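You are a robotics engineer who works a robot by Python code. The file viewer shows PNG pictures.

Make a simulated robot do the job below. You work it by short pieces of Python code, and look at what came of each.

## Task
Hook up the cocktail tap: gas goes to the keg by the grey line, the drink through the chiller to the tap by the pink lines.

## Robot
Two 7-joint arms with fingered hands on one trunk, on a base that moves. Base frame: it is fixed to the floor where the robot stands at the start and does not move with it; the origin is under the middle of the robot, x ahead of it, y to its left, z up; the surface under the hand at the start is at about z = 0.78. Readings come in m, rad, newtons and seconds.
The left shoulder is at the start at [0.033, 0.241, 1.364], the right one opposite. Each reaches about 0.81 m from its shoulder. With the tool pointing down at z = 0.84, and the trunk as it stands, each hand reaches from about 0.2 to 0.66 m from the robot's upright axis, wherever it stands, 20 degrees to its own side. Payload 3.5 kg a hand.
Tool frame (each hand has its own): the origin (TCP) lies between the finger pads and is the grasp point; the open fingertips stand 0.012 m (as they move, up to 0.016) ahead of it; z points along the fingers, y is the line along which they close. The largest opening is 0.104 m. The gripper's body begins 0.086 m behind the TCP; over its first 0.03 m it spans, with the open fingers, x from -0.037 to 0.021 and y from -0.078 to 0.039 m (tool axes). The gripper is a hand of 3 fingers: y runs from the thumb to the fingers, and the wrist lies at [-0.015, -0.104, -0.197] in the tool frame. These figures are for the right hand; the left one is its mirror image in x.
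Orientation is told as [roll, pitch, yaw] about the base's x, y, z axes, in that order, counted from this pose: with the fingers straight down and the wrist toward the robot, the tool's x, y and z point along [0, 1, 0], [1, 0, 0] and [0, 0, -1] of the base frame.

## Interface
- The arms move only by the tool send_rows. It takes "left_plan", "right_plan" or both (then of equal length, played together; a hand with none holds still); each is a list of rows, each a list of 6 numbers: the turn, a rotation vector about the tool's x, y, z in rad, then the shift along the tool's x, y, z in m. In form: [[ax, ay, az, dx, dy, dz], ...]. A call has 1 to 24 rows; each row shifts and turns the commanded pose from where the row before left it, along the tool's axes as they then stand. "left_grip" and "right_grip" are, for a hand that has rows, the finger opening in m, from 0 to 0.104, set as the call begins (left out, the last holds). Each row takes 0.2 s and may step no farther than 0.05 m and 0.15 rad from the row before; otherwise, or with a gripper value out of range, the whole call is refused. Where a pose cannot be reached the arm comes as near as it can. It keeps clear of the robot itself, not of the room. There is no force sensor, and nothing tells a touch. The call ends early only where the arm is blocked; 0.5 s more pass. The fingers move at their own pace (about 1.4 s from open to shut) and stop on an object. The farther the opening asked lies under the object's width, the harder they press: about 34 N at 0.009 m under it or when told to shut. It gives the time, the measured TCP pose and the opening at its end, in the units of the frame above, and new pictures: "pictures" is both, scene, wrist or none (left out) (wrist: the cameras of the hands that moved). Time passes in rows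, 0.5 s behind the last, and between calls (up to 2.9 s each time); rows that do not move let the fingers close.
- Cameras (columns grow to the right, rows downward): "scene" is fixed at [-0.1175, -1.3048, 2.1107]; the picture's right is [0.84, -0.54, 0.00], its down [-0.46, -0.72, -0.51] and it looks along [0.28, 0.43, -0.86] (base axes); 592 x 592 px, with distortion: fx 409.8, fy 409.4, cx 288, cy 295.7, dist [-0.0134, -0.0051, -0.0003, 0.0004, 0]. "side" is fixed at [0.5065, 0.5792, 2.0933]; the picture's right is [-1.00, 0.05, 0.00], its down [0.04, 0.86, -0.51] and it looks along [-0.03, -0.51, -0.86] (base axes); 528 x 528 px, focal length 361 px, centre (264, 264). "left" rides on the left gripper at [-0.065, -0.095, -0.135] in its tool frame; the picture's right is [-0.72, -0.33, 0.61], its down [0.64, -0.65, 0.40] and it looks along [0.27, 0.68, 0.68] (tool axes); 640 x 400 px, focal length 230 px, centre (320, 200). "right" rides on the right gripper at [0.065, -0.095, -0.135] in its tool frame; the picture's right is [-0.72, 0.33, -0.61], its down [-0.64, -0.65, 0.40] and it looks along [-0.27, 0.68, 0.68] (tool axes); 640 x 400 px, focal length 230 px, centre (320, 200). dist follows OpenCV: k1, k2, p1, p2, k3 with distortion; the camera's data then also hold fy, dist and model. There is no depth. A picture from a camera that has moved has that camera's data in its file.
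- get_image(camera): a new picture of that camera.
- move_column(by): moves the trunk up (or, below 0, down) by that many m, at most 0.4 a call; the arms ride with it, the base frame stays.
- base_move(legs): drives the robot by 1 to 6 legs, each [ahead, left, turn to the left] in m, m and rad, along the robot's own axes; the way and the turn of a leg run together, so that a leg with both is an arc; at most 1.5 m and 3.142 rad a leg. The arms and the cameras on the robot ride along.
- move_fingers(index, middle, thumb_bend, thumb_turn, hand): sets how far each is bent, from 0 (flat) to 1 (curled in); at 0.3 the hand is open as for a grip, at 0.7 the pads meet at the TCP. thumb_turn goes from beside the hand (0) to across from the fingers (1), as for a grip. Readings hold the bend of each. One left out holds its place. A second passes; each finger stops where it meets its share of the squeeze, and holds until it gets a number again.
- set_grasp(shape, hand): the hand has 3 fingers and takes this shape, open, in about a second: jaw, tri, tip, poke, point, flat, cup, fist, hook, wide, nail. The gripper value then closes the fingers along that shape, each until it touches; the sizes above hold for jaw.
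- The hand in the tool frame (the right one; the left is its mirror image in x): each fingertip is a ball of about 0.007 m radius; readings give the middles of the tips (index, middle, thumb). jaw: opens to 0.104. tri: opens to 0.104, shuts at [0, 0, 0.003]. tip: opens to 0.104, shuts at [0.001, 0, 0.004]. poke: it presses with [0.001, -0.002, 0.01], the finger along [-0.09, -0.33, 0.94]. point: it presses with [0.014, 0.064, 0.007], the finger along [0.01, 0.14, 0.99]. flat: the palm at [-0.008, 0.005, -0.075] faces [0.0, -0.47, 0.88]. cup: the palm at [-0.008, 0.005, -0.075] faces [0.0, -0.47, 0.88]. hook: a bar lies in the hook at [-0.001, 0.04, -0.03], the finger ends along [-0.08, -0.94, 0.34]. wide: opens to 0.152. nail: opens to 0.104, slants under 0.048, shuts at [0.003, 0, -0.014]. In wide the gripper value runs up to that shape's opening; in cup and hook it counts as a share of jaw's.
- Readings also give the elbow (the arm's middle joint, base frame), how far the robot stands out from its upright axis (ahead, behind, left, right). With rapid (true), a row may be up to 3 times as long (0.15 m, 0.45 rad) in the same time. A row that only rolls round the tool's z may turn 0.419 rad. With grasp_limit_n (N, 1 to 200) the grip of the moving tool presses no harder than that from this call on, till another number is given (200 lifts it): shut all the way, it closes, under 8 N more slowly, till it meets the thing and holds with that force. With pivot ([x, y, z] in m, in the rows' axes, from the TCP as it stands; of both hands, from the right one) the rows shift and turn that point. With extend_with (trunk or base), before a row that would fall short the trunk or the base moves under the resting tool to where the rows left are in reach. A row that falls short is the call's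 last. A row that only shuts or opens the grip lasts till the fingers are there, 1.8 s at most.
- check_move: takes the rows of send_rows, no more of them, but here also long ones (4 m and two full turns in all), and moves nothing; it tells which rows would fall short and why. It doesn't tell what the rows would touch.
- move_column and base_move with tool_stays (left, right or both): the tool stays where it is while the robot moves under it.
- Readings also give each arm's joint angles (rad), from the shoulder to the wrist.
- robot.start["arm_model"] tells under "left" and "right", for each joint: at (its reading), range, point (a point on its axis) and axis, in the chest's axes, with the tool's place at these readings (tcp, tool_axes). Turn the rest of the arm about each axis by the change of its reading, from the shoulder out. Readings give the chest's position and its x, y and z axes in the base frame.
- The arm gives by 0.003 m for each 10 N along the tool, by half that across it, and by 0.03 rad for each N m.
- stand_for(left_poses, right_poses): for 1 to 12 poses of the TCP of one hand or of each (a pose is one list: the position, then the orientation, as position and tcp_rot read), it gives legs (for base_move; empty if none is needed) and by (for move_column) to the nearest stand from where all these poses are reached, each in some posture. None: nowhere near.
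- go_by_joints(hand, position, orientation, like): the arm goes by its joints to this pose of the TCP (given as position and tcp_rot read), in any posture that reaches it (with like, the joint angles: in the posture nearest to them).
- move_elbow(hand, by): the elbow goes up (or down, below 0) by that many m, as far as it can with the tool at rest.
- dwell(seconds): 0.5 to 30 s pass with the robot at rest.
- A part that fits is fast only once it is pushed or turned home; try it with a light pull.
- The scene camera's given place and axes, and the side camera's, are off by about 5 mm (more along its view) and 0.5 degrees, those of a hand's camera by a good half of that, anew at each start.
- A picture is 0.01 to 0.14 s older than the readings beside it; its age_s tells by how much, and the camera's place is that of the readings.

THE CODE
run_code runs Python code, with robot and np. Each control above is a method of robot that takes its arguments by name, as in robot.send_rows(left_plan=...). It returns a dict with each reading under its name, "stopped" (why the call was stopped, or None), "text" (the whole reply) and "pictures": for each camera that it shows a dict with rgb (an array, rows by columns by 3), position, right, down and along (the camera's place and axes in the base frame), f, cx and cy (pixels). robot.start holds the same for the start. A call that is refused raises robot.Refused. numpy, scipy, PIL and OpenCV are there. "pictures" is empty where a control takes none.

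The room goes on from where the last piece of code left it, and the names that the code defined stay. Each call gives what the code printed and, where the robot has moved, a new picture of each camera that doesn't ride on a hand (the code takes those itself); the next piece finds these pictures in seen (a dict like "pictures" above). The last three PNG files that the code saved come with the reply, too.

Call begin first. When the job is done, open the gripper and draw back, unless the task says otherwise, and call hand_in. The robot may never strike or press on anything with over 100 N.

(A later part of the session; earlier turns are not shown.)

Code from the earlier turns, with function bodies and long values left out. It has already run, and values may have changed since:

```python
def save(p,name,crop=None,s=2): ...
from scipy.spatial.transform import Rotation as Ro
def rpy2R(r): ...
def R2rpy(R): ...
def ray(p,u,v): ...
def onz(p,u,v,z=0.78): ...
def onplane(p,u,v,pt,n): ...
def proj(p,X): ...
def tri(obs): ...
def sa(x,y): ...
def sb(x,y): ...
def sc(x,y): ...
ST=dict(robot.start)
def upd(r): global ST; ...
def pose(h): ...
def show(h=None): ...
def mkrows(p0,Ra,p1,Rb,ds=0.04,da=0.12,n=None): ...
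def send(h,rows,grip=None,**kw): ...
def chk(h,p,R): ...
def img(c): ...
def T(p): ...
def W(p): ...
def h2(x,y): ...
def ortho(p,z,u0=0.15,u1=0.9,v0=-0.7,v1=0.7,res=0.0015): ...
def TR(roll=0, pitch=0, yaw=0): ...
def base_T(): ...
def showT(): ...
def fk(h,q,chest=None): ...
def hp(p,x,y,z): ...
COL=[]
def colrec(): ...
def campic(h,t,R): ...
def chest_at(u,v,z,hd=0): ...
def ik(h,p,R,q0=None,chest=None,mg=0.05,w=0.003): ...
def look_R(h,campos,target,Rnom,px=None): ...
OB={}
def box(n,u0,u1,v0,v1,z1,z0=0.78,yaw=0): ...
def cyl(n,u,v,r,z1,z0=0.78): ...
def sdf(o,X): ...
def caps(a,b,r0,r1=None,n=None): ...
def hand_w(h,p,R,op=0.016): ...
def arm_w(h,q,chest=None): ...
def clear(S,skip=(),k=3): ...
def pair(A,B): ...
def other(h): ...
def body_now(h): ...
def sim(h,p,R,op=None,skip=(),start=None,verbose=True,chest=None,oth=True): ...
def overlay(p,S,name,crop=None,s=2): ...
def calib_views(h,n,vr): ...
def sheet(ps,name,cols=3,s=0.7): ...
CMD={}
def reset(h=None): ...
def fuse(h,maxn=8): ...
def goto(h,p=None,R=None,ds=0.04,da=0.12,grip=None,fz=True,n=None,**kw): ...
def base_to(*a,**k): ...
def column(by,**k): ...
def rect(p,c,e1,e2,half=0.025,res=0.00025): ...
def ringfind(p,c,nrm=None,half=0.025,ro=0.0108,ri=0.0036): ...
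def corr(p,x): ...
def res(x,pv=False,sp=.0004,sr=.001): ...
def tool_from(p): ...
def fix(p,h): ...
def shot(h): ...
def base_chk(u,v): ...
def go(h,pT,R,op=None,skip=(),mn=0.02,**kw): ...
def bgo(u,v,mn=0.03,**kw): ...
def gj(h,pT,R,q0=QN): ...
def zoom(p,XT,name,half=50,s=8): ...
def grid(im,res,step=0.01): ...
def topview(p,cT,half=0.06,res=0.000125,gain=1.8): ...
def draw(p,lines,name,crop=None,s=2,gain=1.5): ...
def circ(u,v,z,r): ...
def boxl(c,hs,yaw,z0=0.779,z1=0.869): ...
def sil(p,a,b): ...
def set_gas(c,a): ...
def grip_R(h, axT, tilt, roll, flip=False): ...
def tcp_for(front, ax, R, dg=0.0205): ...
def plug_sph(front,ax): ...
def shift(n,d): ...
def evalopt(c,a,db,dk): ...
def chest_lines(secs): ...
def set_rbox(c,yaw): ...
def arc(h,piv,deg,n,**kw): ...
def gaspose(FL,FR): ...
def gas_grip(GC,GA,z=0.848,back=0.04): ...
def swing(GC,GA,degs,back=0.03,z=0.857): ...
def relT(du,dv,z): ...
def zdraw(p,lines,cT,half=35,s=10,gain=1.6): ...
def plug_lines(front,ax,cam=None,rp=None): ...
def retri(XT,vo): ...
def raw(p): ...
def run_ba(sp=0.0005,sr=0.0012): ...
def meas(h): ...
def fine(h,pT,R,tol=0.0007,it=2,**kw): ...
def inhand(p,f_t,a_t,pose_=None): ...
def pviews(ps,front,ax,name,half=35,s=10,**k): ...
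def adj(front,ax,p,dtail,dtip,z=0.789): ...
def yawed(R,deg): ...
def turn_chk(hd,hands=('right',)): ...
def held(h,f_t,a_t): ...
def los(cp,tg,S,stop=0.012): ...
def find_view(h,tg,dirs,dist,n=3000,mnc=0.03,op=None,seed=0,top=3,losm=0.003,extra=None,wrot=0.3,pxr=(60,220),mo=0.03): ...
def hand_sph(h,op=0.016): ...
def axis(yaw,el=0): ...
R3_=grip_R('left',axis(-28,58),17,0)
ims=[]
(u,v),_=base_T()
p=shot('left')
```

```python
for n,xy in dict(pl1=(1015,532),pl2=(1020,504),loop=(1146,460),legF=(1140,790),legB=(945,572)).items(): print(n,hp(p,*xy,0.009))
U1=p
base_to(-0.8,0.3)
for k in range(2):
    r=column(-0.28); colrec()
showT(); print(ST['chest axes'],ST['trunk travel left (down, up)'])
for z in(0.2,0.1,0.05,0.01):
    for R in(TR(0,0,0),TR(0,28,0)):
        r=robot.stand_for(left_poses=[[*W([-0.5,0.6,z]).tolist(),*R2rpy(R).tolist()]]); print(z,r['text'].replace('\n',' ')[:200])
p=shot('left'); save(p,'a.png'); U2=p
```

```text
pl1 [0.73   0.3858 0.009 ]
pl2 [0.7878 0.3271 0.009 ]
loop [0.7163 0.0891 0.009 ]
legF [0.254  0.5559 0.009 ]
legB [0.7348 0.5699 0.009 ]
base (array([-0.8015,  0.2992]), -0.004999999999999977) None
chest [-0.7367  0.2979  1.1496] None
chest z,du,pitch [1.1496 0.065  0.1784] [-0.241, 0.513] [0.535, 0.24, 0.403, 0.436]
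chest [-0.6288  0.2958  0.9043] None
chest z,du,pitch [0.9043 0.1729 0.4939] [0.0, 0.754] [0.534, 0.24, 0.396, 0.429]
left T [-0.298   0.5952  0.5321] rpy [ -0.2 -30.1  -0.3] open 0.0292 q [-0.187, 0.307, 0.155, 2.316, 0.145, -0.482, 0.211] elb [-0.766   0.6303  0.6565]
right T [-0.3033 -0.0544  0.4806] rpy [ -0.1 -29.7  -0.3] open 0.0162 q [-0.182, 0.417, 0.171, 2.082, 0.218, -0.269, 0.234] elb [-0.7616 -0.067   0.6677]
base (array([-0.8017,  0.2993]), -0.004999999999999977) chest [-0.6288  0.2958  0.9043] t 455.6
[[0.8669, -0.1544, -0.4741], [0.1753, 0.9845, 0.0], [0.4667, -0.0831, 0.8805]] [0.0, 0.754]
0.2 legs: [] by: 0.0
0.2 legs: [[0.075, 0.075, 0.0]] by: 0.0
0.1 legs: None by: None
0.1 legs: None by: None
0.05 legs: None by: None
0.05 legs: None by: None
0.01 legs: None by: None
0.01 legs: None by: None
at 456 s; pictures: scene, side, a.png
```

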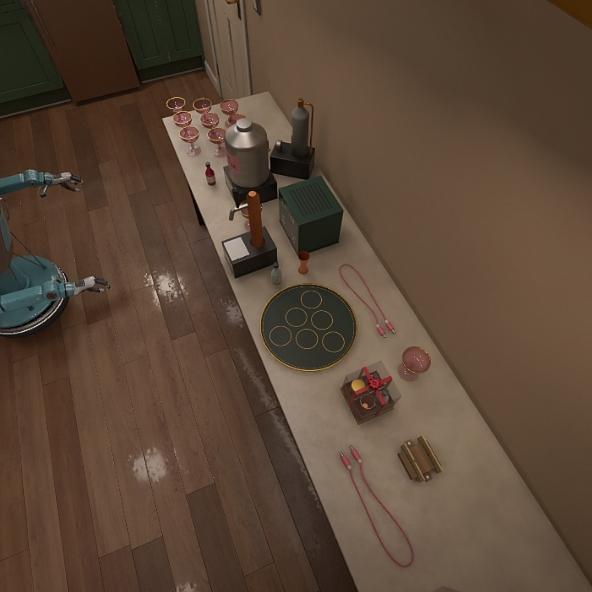

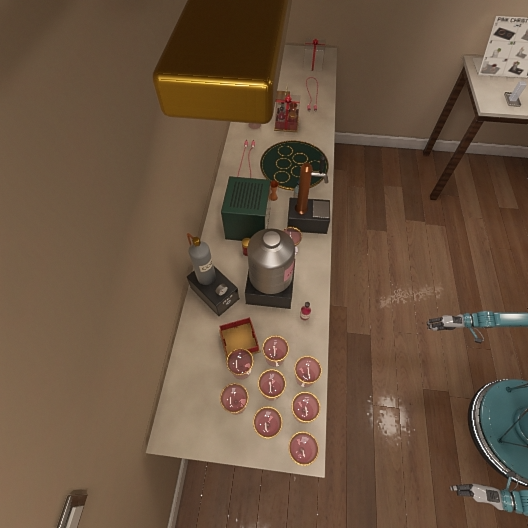

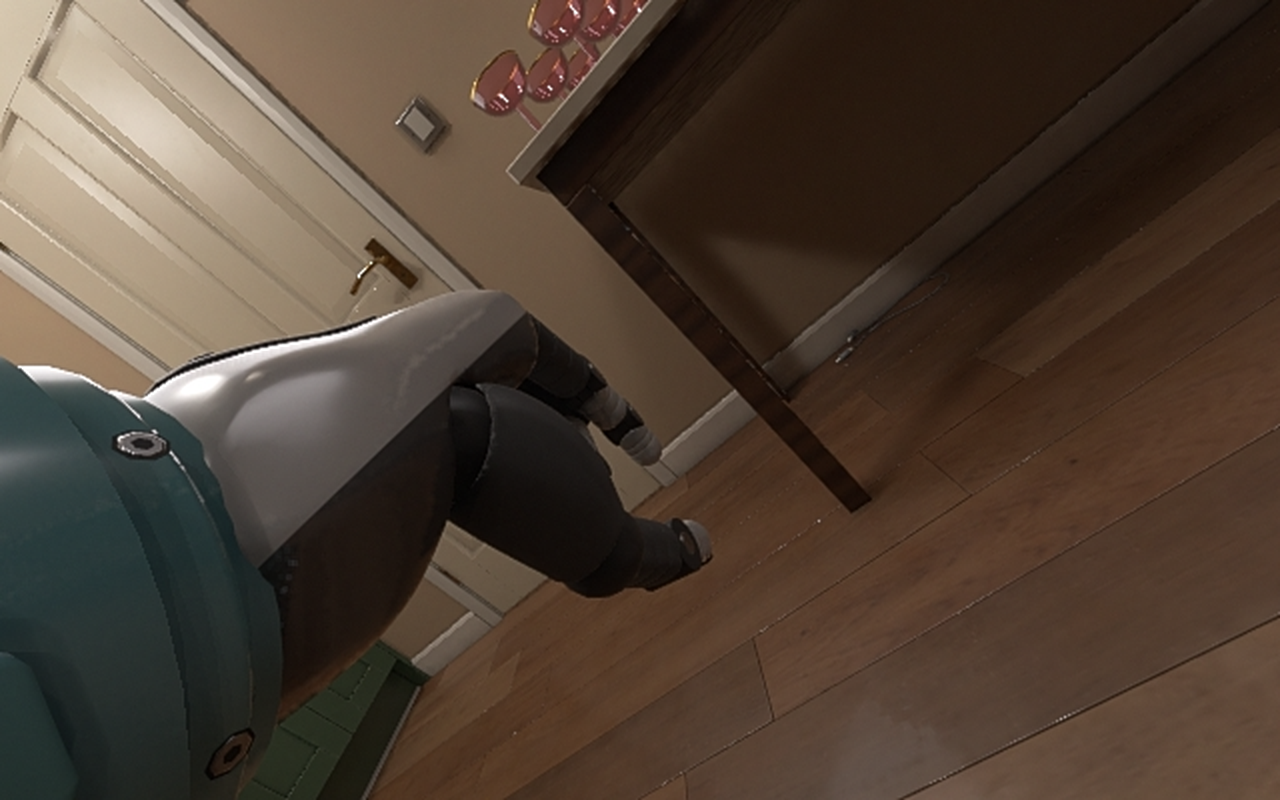

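```python
COLa=np.array(sorted(COL))
print(COLa)
for q4 in(0.035,0.175):
    _,_,pts,_=fk('left',[0,0,0,q4,0,0,0]); print(q4,np.linalg.norm(pts[5]-pts[1]),np.linalg.norm(pts[3]-pts[1]),np.linalg.norm(pts[5]-pts[3]),'shoulder',T(pts[1]))
a,B,pts,_=fk('left',[0,0,0,0.1,0,0,0]); print(B.T@(pts[5]-a),B.T@(pts[6]-a))
for n,xy in dict(c1=(464,56),c2=(478,118)).items(): print(n,T(onz(seen['side'],*xy,0.75)))
print(T(onz(seen['side'],425,154,0)),T(onz(seen['side'],434,197,0)),'far box',T(onz(seen['side'],315,66,0.78)))
save(seen['side'],'a.png',(420,0,528,130),7); save(seen['side'],'b.png',(240,20,350,140),7)
column(0.4); column(0.15)
base_to(-0.8,-0.4); base_to(-0.8,-0.4,-90); showT()
p=shot('left'); q=shot('right'); sheet([p,q],'c.png',1,1.6)
```

```text
[[0.9043 0.1729 0.4939]
 [1.0455 0.107  0.295 ]
 [1.1236 0.0753 0.2036]
 [1.1496 0.065  0.1784]
 [1.2031 0.0491 0.1295]
 [1.2841 0.0305 0.0732]
 [1.3641 0.016  0.0352]
 [1.4428 0.0086 0.0155]]
0.035 0.5808958356579947 0.3029606083646033 0.27986734674443603 shoulder [-0.6092  0.5362  0.8948]
0.175 0.5827906903821044 0.3029606083646033 0.27986861403642393 shoulder [-0.6092  0.5362  0.8948]
[ 0.015  -0.1045 -0.1972] [ 0.015  -0.0714 -0.1533]
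c1 [-0.6354 -1.8953  0.75  ]
c2 [-0.609  -1.2551  0.75  ]
[-0.6525 -1.7997  0.    ] [-0.6681 -1.3316  0.    ] far box [ 0.3422 -1.6139  0.78  ]
chest [-0.7781  0.2969  1.3053] None
chest [-0.7948  0.2976  1.4565] None
base (array([-0.7911, -0.4014]), 0.01100000000000001) None
base (array([-0.8009, -0.4016]), -1.5510000000000002) None
left T [-0.4888 -0.892   1.0816] rpy [ -0.2 -30.2 -88.8] open 0.0292 q [-0.063, 0.328, -0.009, 1.866, 0.166, -0.609, 0.18] elb [-0.4672 -0.4275  1.1705]
right T [-1.1395 -0.9062  1.0278] rpy [ -0.  -30.  -88.8] open 0.0162 q [-0.061, 0.45, -0.047, 1.641, 0.264, -0.379, 0.197] elb [-1.1718 -0.4415  1.1822]
base (array([-0.8009, -0.4016]), -1.5510000000000002) chest [-0.8016 -0.4045  1.4562] t 472.1
at 472 s; pictures: scene, side, a.png, b.png, c.png
```

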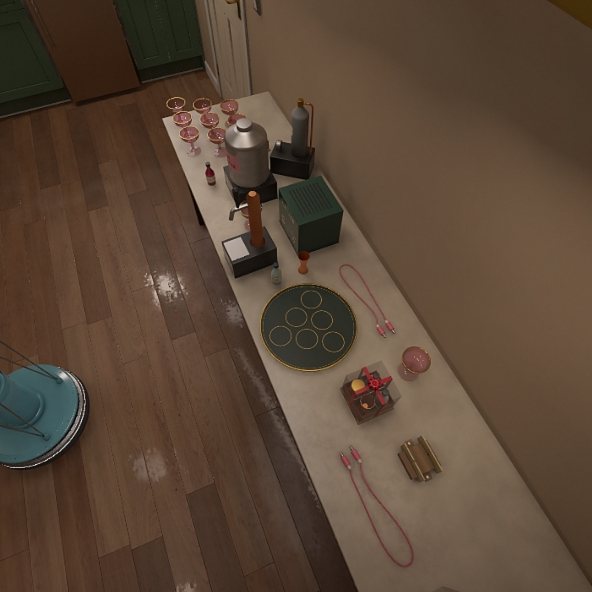

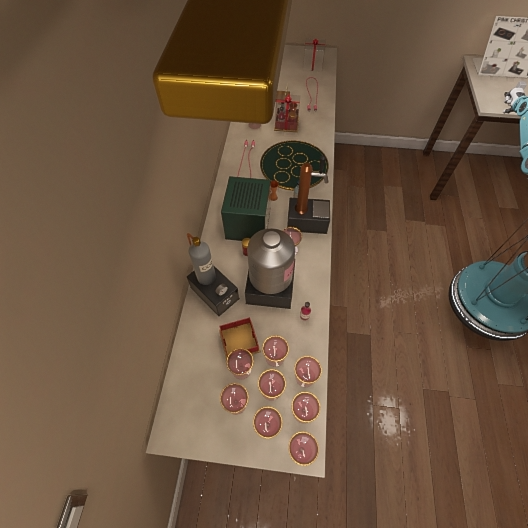

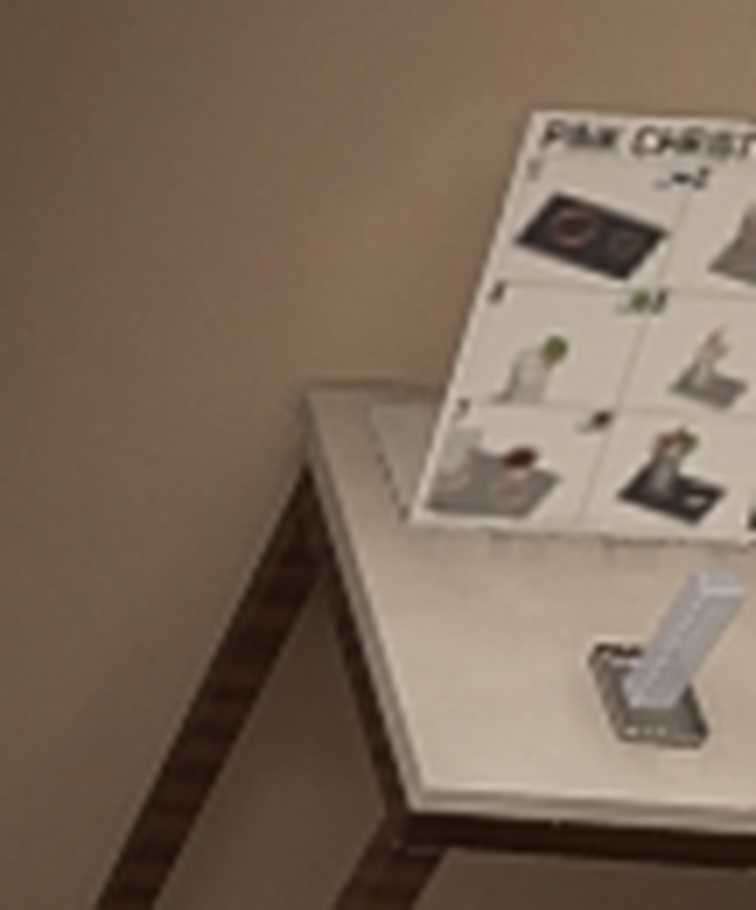

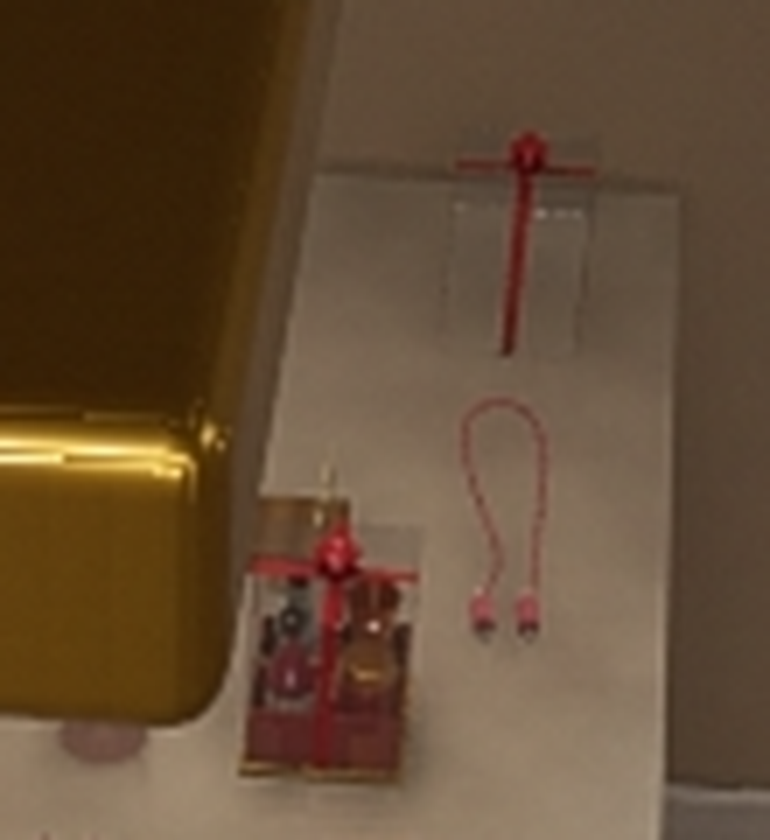

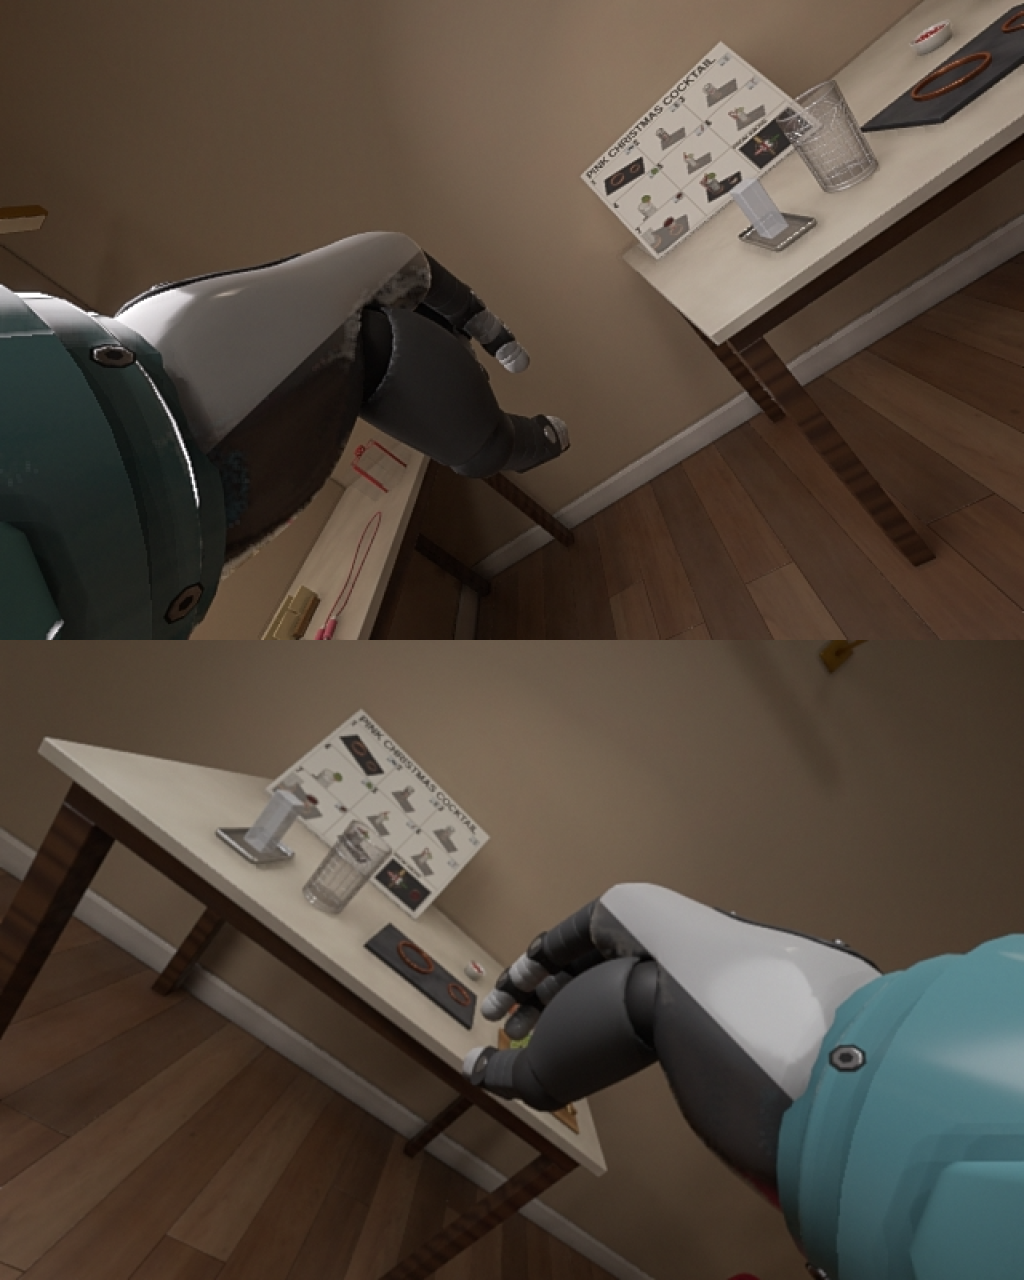

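```python
ps=[]
for hd in(-135,-190,-245,-300):
    r=upd(robot.base_move(legs=[[0,0,float(np.radians(hd)-(base_T()[1] if base_T()[1]<0 else base_T()[1]-2*np.pi))]])); reset(); print(base_T(),r['stopped'])
    ps+=[shot('left'),shot('right')]
PAN=ps
sheet(ps[:4],'a.png',2,1.3); sheet(ps[4:],'b.png',2,1.3)
```

```text
(array([-0.8012, -0.3992]), -2.379) None
(array([-0.8004, -0.4025]), 2.94) None
(array([-0.8008, -0.4005]), 2.0100000000000002) None
(array([-0.8034, -0.3994]), 1.022) None
at 483 s; pictures: scene, side, a.png, b.png
```

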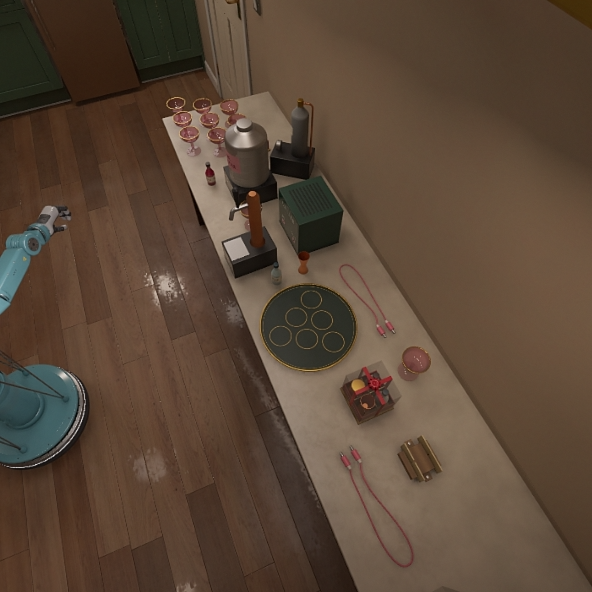

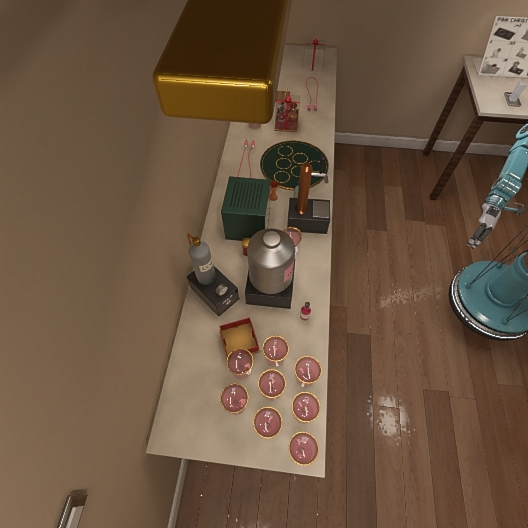

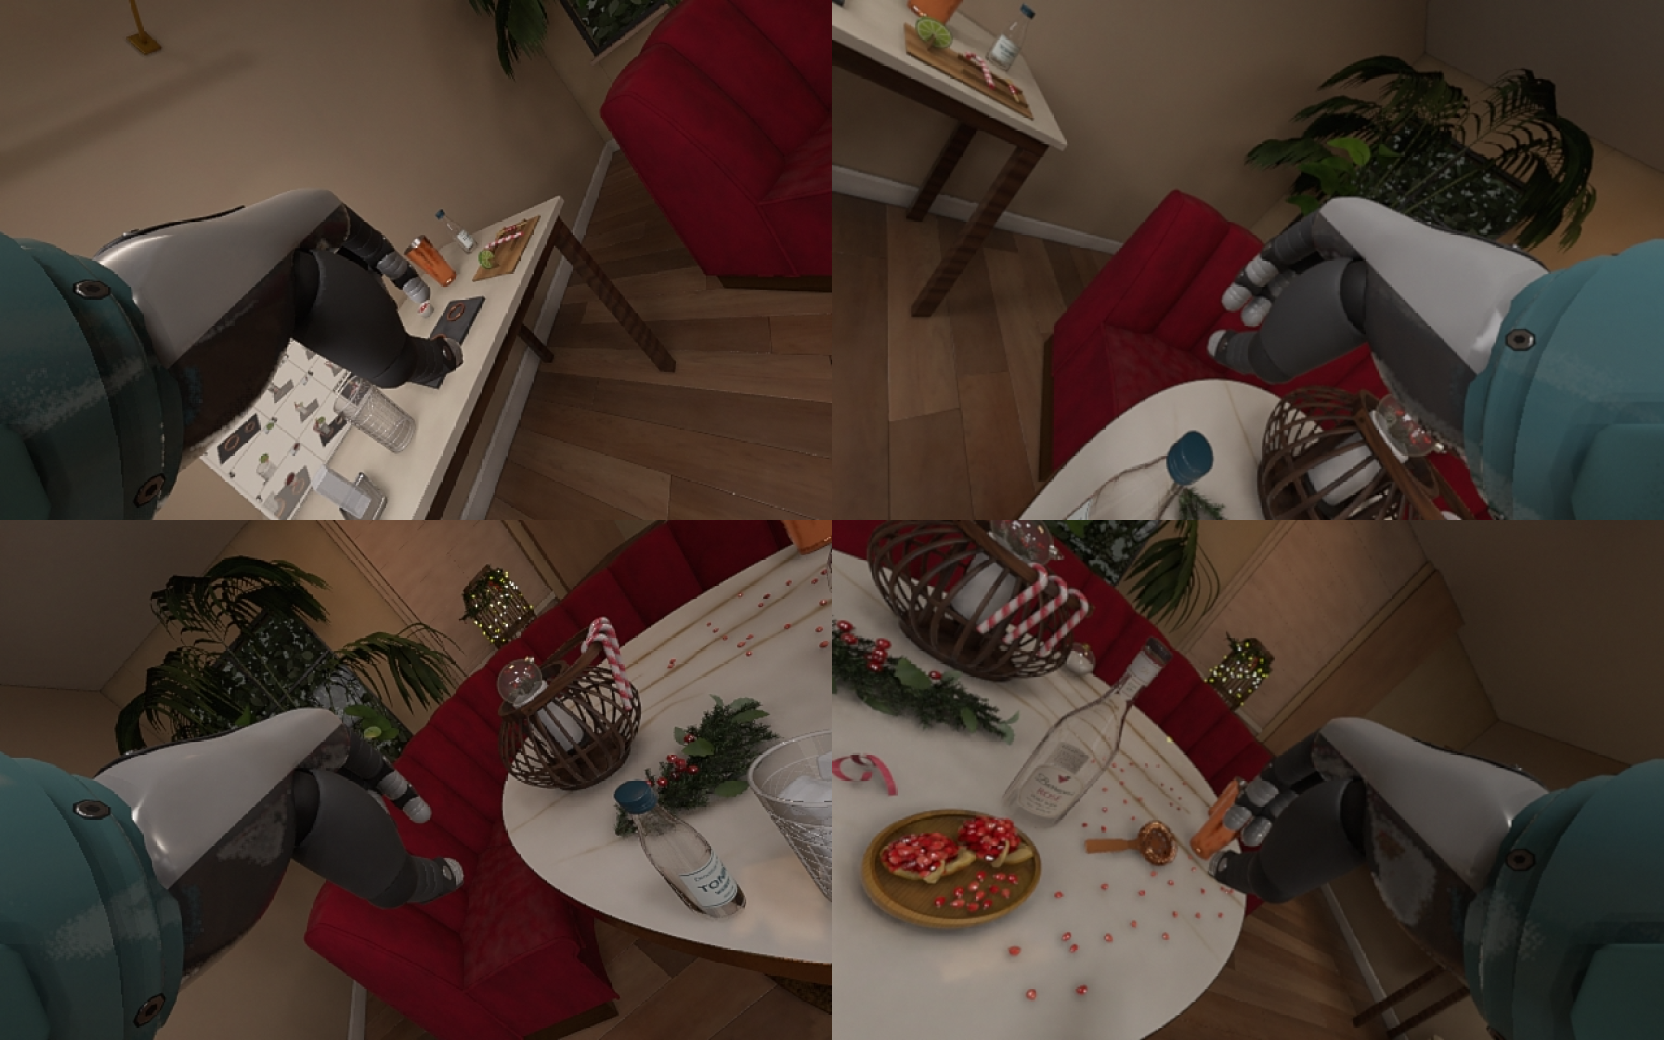

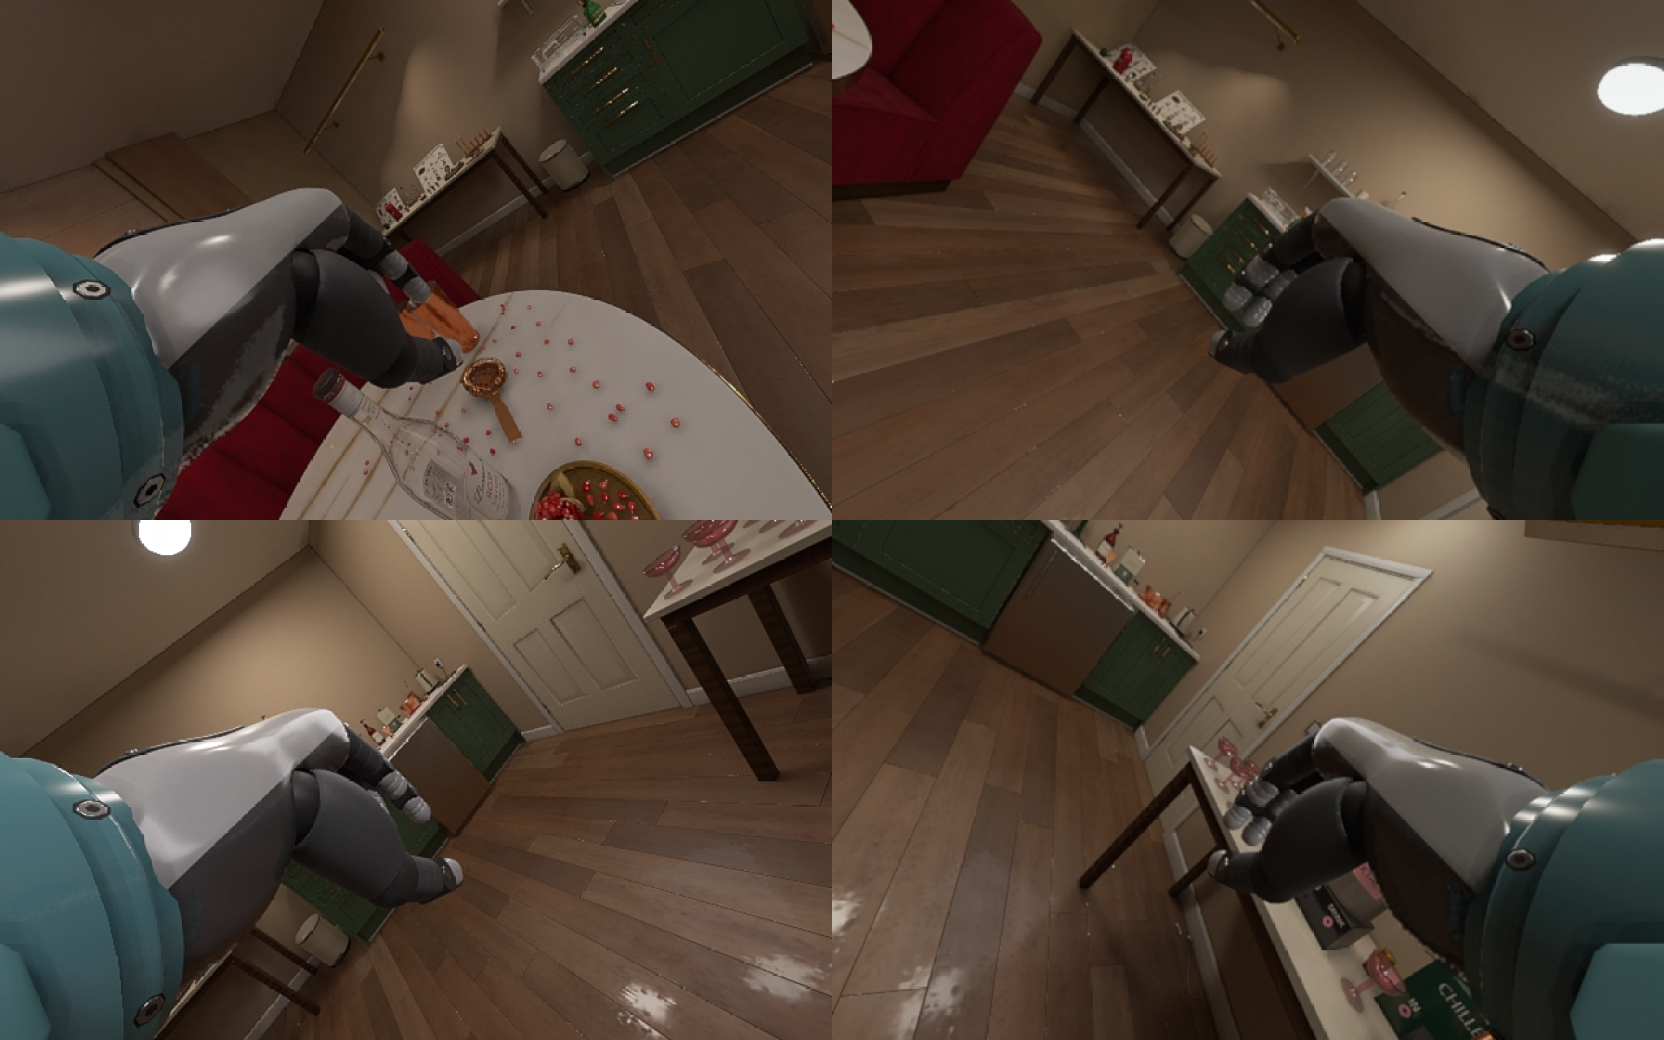

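```python
def pz(i,x,y,z):
    k=i%4; x=x-832*(k%2); y=y-520*(k//2); return T(onz(PAN[i],x/1.3,y/1.3,z))[:2].round(2)
print('round table edge',[pz(1,1025,518,.76),pz(1,1220,380,.76),pz(2,503,820,.76),pz(2,640,910,.76),pz(2,830,965,.76),pz(3,1245,920,.76),pz(3,1150,1038,.76),pz(4,550,290,.76),pz(4,830,510,.76)])
print('tonic',pz(2,715,895,.76),'rose',pz(3,1040,805,.76))
print('booth',pz(0,722,290,0),pz(2,615,1005,0),pz(5,948,190,0))
print('t3 legs',pz(4,546,216,0),pz(5,1141,227,0),pz(5,1033,104,0),'bin',pz(5,1185,258,0),'cab',pz(5,1183,278,0),pz(5,1365,492,0),pz(6,522,743,0))
print('t2 legs',pz(0,670,370,0),'board',pz(0,505,250,.76),'slate',pz(0,458,318,.76))
save(PAN[4],'a.png',(270,70,430,200),7); save(PAN[5],'b.png',(140,10,320,150),6); save(PAN[1],'c.png',(30,0,200,120),6)
```

```text
round table edge [array([-1.41, -0.49]), array([-1.77, -0.55]), array([-1.84, -0.54]), array([-1.47, -0.51]), array([-1.35, -0.45]), array([-1.47,  0.37]), array([-1.25,  0.17]), array([-1.41,  0.32]), array([-1.19, -0.04])]
tonic [-1.44 -0.45] rose [-1.49 -0.05]
booth [-1.95 -1.19] [-1.86 -0.69] [-2.08  1.02]
t3 legs [-1.92  2.27] [-1.93  2.34] [-3.56  2.29] bin [-1.53  2.63] cab [-1.32  2.31] [0.83 2.31] [0.77 2.28]
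t2 legs [-1.6  -1.32] board [-1.5  -1.42] slate [-1.24 -1.47]
at 483 s; pictures: a.png, b.png, c.png
```

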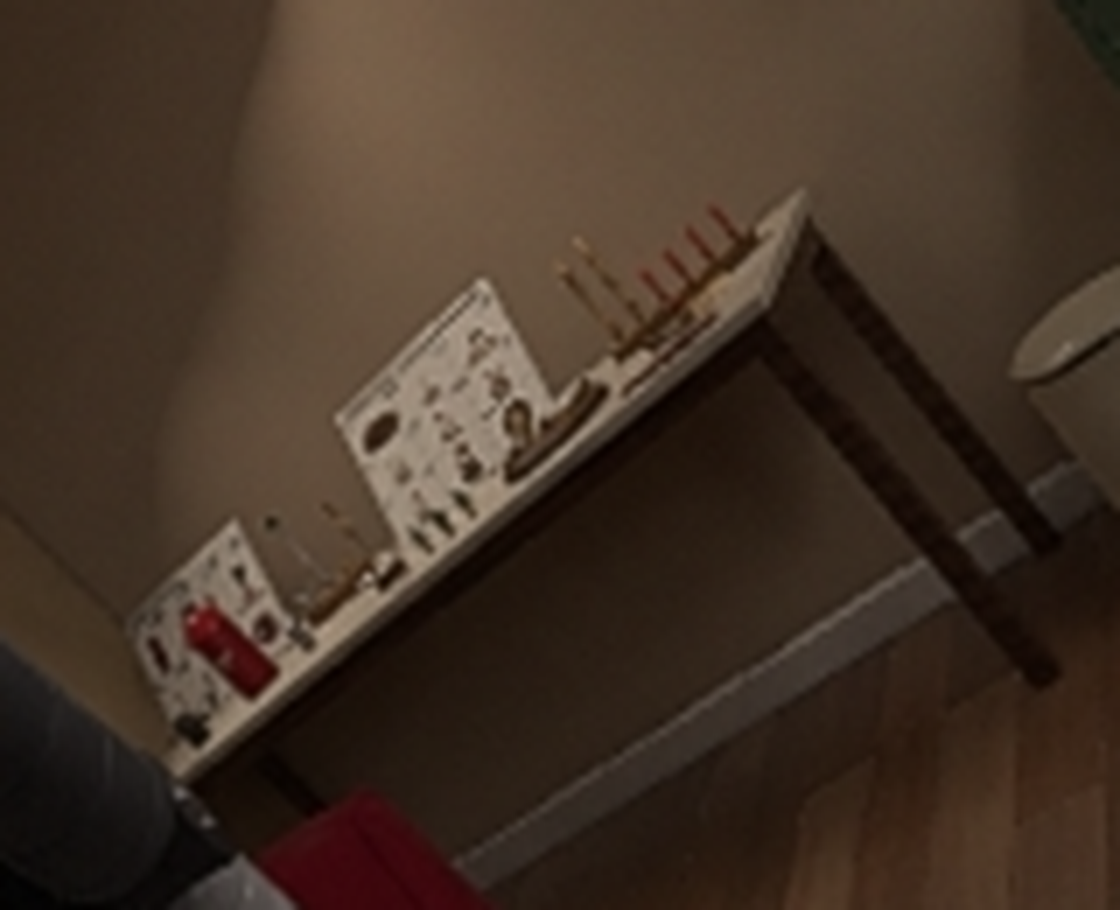

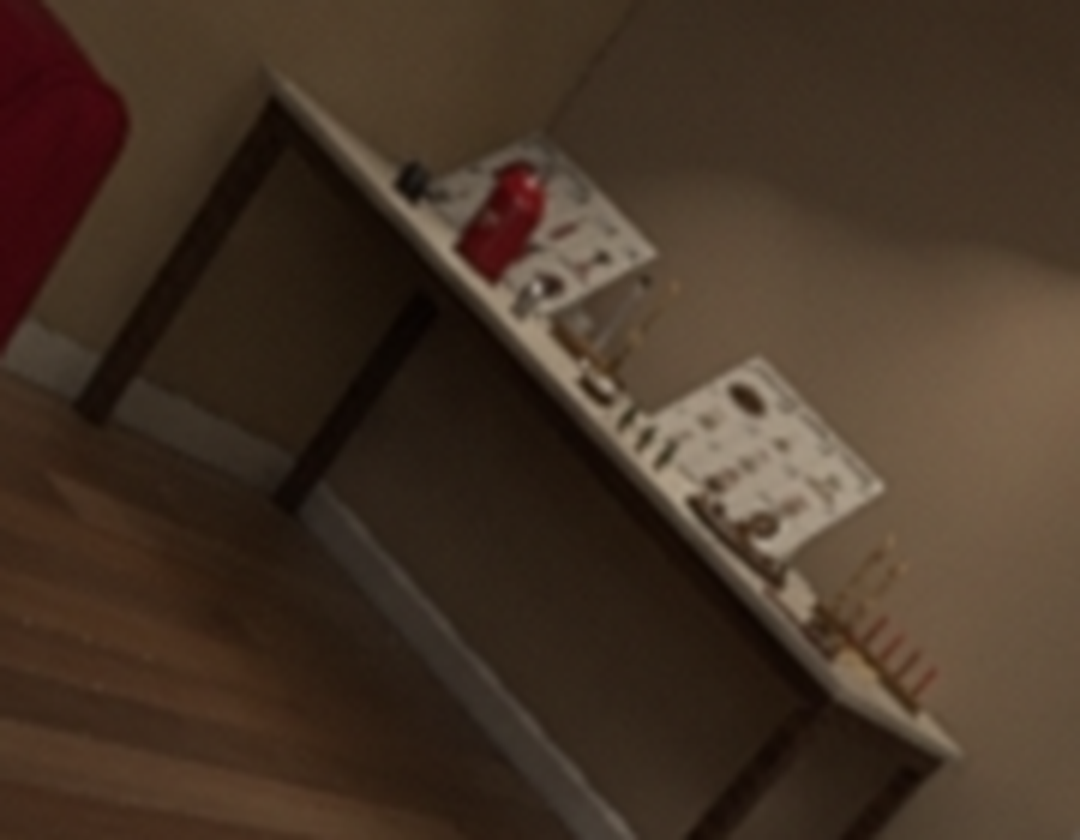

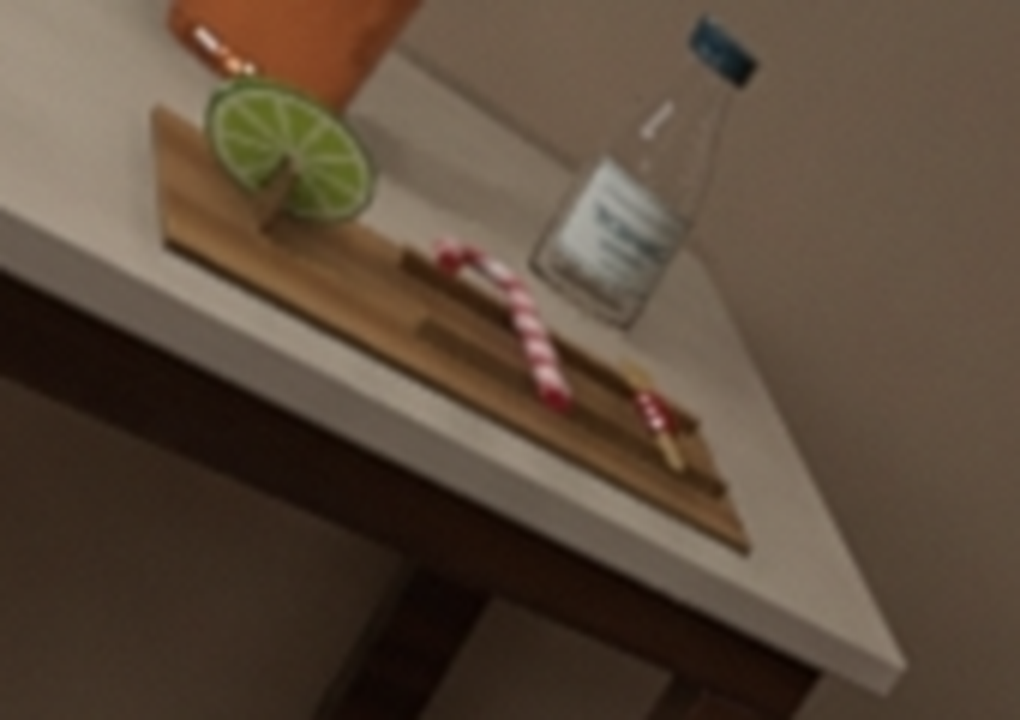

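```python
cyl('round',-1.68,-0.05,0.52,1.1,0); box('booth',-3.2,-1.8,-1.35,1.12,1.0,0); box('t2',-1.68,-0.58,-1.9,-1.24,0.76,0); box('t3',-3.65,-1.85,2.22,2.9,0.76,0); box('cab',-1.35,0.85,2.25,2.9,0.95,0)
box('legFL',0.24,0.29,0.55,0.6,0.75,0); box('legBL',0.73,0.78,0.55,0.6,0.75,0); box('apron',0.24,0.78,-1.85,0.6,0.75,0.66)
OB['table']=('b',np.array([0.51,(-1.9+0.625)/2,0.765]),np.array([0.29,(1.9+0.625)/2,0.015]),0)
def wrap(a): return (a+np.pi)%(2*np.pi)-np.pi
def drive(u,v,hd=None,mn=0.08):
    (u0,v0),h0=base_T()
    if np.hypot(u-u0,v-v0)>0.01:
        if base_chk(u,v)<mn: raise RuntimeError('unsafe base')
        d=Ro.from_euler('z',-h0).apply([u-u0,v-v0,0]); n=int(np.linalg.norm(d)/1.4)+1
        r=upd(robot.base_move(legs=[[float(d[0]/n),float(d[1]/n),0]]*n)); print(r['stopped'])
    if hd is not None:
        h0=base_T()[1]; da=wrap(np.radians(hd)-h0)
        if abs(da)>0.01:
            if turn_chk(np.degrees(h0+da),('left','right'))<mn: raise RuntimeError('unsafe turn')
            r=upd(robot.base_move(legs=[[0,0,float(da)]])); print(r['stopped'])
    reset(); print('base',base_T()[0],np.degrees(base_T()[1]))
hd=np.degrees(base_T()[1])
go('left',relT(0.45,0.2,1.2),TR(0,-25,hd-5)); go('right',relT(0.45,-0.2,1.2),TR(0,-25,hd+5))
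drive(-0.55,0.6,90); drive(-0.8,1.6); drive(-2.35,1.68)
p=shot('left'); q=shot('right'); save(p,'a.png'); save(q,'b.png'); T3=[p,q]
```

```text
sim left ikerr 0.0000 [(0.0666, 'a:round'), (0.2438, 'h:round'), (0.688, 'a:booth'), (0.8804, 'h:booth')] other 0.351 q [ 0.06  0.22 -0.16  2.35  0.06 -1.28  0.21]
left T [-0.7394  0.0889  1.1976] err mm [-0.1  0.  -2.4] fk [-0.5 -0.5 -2.2] rot [ 1. -3.  1.] open 0.0292
sim right ikerr 0.0000 [(0.5383, 'h:table'), (0.5485, 'h:spout'), (0.5496, 'h:tapb'), (0.5561, 'a:spout')] other 0.241 q [ 0.07  0.27 -0.18  2.35  0.05 -1.28  0.27]
right T [-0.3984 -0.1178  1.1958] err mm [-0.5  2.  -4.2] fk [-1.2  1.  -3.9] rot [-1.  1.  3.] open 0.0162
base path (0.0996, 'round')
None
turn (0.491, 'g7')
None
base [-0.542   0.5891] 90.92840208726165
base path (0.2987, 'cab')
None
base [-0.8021  1.5513] 89.32412026089534
base path (0.2944, 'cab')
None
base [-2.3316  1.6792] 88.75116246576451
at 508 s; pictures: scene, side, a.png, b.png
```

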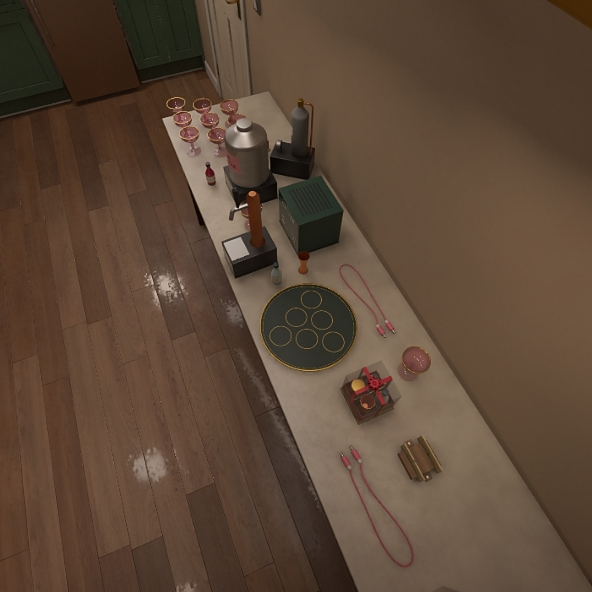

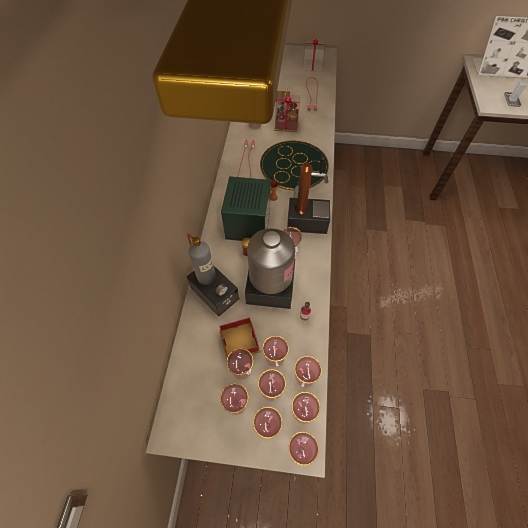

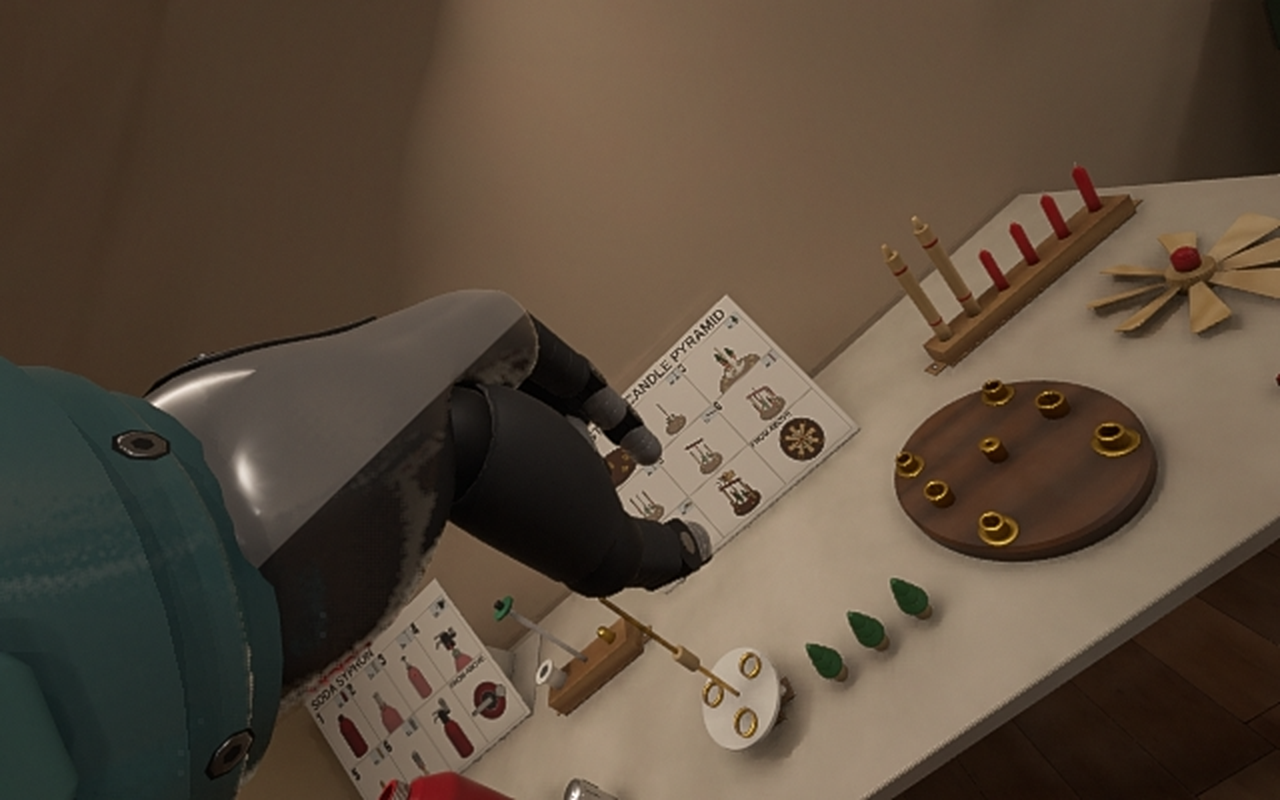

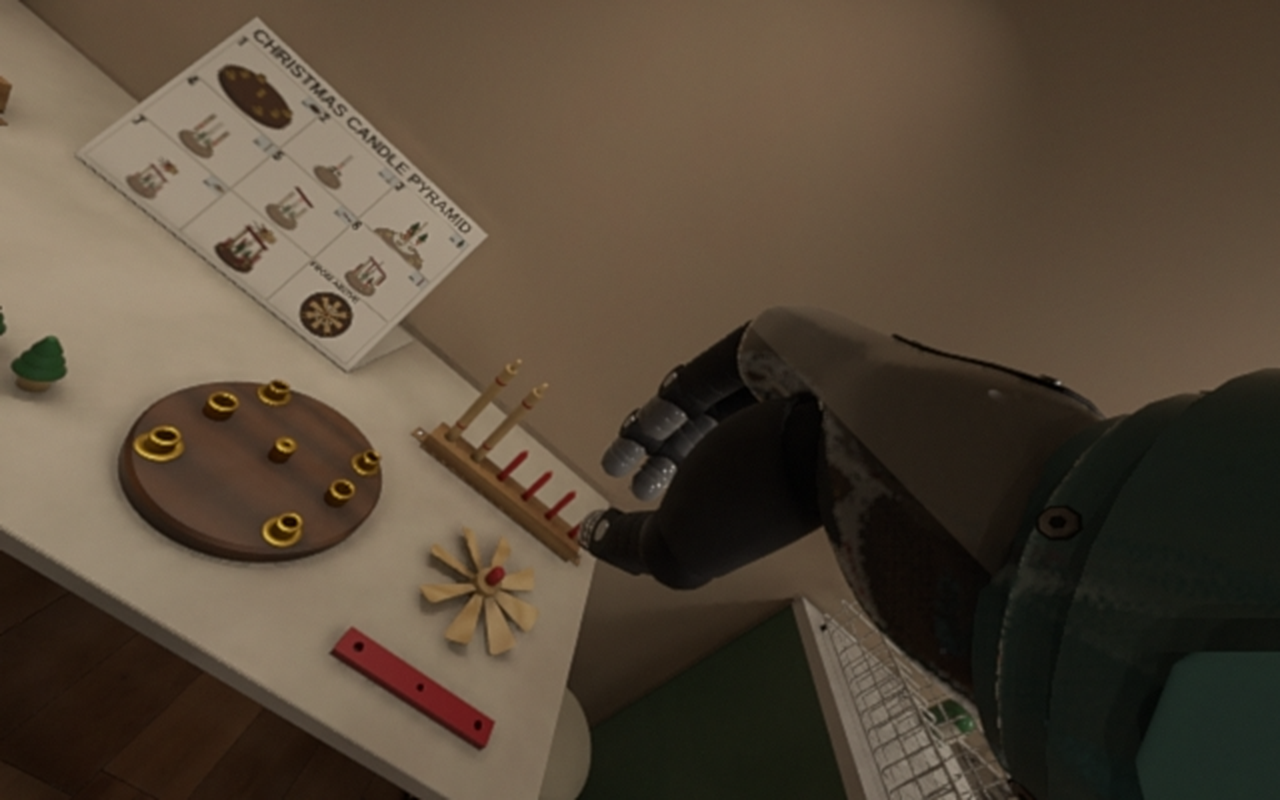

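```python
import inspect, time
print(ST.keys())
print({k:v for k,v in ST.items() if k not in('pictures','text')})
save_ok=True
from PIL import Image
Image.fromarray(T3[0]['rgb']).resize((1280,800),Image.LANCZOS).save('a.png')
Image.fromarray(T3[1]['rgb']).resize((1280,800),Image.LANCZOS).save('b.png')
```

```text
dict_keys(['stopped', 'text', 'time', 'left_position', 'left_tcp_rot', 'left_opening', 'left_shape', 'left_bend', 'left_fingertips', 'left_joint angles', 'left_elbow', 'right_position', 'right_tcp_rot', 'right_opening', 'right_shape', 'right_bend', 'right_fingertips', 'right_joint angles', 'right_elbow', 'trunk travel left (down, up)', 'robot x, y, heading', 'stands out', 'chest position', 'chest axes', 'pictures', 'arm_model', "left joints allow a turn about the tool's z of", 'left hand out of reach, approached as far as the arm can', "right joints allow a turn about the tool's z of", 'right hand out of reach, approached as far as the arm can'])
{'stopped': None, 'time': 507.8, 'left_position': [-2.1292, 2.5272, 1.1983], 'left_tcp_rot': [-0.002, -0.437, 1.295], 'left_opening': 0.0292, 'left_shape': 'tip', 'left_bend': [0.58, 0.93, 0.59, 1.0], 'left_fingertips': [[0.0001, 0.0221, 0.004], [0.0096, -0.0029, -0.0479], [-0.0001, -0.0232, 0.0031]], 'left_joint angles': [0.052, 0.222, -0.155, 2.349, 0.056, -1.274, 0.213], 'left_elbow': [-2.3031, 2.1676, 1.1607], 'right_position': [-1.7377, 2.4534, 1.1968], 'right_tcp_rot': [0.0, -0.437, 1.469], 'right_opening': 0.0162, 'right_shape': 'jaw', 'right_bend': [0.64, 0.64, 0.63, 1.0], 'right_fingertips': [[0.0063, 0.0154, 0.0034], [-0.0111, 0.0157, 0.0037], [0.0003, -0.0161, 0.0034]], 'right_joint angles': [0.058, 0.251, -0.182, 2.339, 0.047, -1.262, 0.253], 'right_elbow': [-1.7024, 2.0551, 1.1643], 'trunk travel left (down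, up)': [-0.55, 0.204], 'robot x, y, heading': [-2.018, 2.0454, 1.381], 'stands out': [0.491, 0.24, 0.361, 0.369], 'chest position': [-2.0166, 2.0519, 1.4564], 'chest axes': [[0.1875, 0.9822, -0.012], [-0.9823, 0.1875, -0.0003], [0.0019, 0.0118, 0.9999]], 'arm_model': {'left': {'at': [0.82205, 0.63233, -0.5311, 2.33124, 0.68836, -2.008, 0.8889], 'range': [[-1.15192, 2.96706], [-0.40143, 2.56563], [-2.56563, 2.56563], [0.03491, 2.51327], [-2.86234, 2.86234], [-2.00713, 2.00713], [-3.00197, 3.00197]], 'point': [[0.02, 0.1735, 0.0], [0.02, 0.2405, 0.0], [0.0735, 0.294, -0.0497], [0.2214, 0.407, -0.1533], [0.2654, 0.3486, -0.0949], [0.2989, 0.2154, 0.0354], [0.3335, 0.2154, -0.0073]], 'axis': [[0.0, -1.0, 0.0], [0.6807, 0.0, 0.7326], [-0.5909, -0.5911, 0.5491], [0.0286, -0.6955, -0.7179], [-0.1769, 0.7034, -0.6885], [-0.6029, -0.6303, -0.4891], [-0.6299, -0.0001, 0.7767]], 'slides': [False, False, False, False, False, False, False], 'tcp': [0.4103, 0.2004, -0.158], 'tool_axes': [[-0.0001, 1.0, 0.0], [0.9994, 0.0001, 0.0356], [0.0356, 0.0, -0.9994]]}, 'right': {'at': [0.53791, 0.29042, -0.33545, 2.25357, 0.24539, -2.00538, 0.48799], 'range': [[-1.15192, 2.96706], [-0.40143, 2.56563], [-2.56563, 2.56563], [0.03491, 2.51327], [-2.86234, 2.86234], [-2.00713, 2.00713], [-3.00197, 3.00197]], 'point': [[0.02, -0.1735, 0.0], [0.02, -0.2405, 0.0], [0.0644, -0.2664, -0.0745], [0.1927, -0.3178, -0.2366], [0.251, -0.2806, -0.1735], [0.3186, -0.2001, -0.0161], [0.3532, -0.2001, -0.0588]], 'axis': [[0.0, -1.0, 0.0], [-0.8588, 0.0, -0.5123], [0.4908, -0.2863, -0.8229], [0.1442, -0.9047, 0.4008], [0.3569, 0.4254, 0.8317], [0.3642, -0.8832, 0.2954], [0.63, 0.0, -0.7766]], 'slides': [False, False, False, False, False, False, False], 'tcp': [0.43, -0.185, -0.2095], 'tool_axes': [[0.0, 1.0, 0.0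], [0.9994, 0.0, 0.0357], [0.0357, 0.0, -0.9994]]}}, "left joints allow a turn about the tool's z of": [5.061, -0.349], 'left hand out of reach, approached as far as the arm can': 'row 7 (row 7: the arm is stretched; short by 0.004 m and 0.0 rad)', "right joints allow a turn about the tool's z of": [0.349, -5.061], 'right hand out of reach, approached as far as the arm can': 'row 1'}
at 508 s; pictures: a.png, b.png
```

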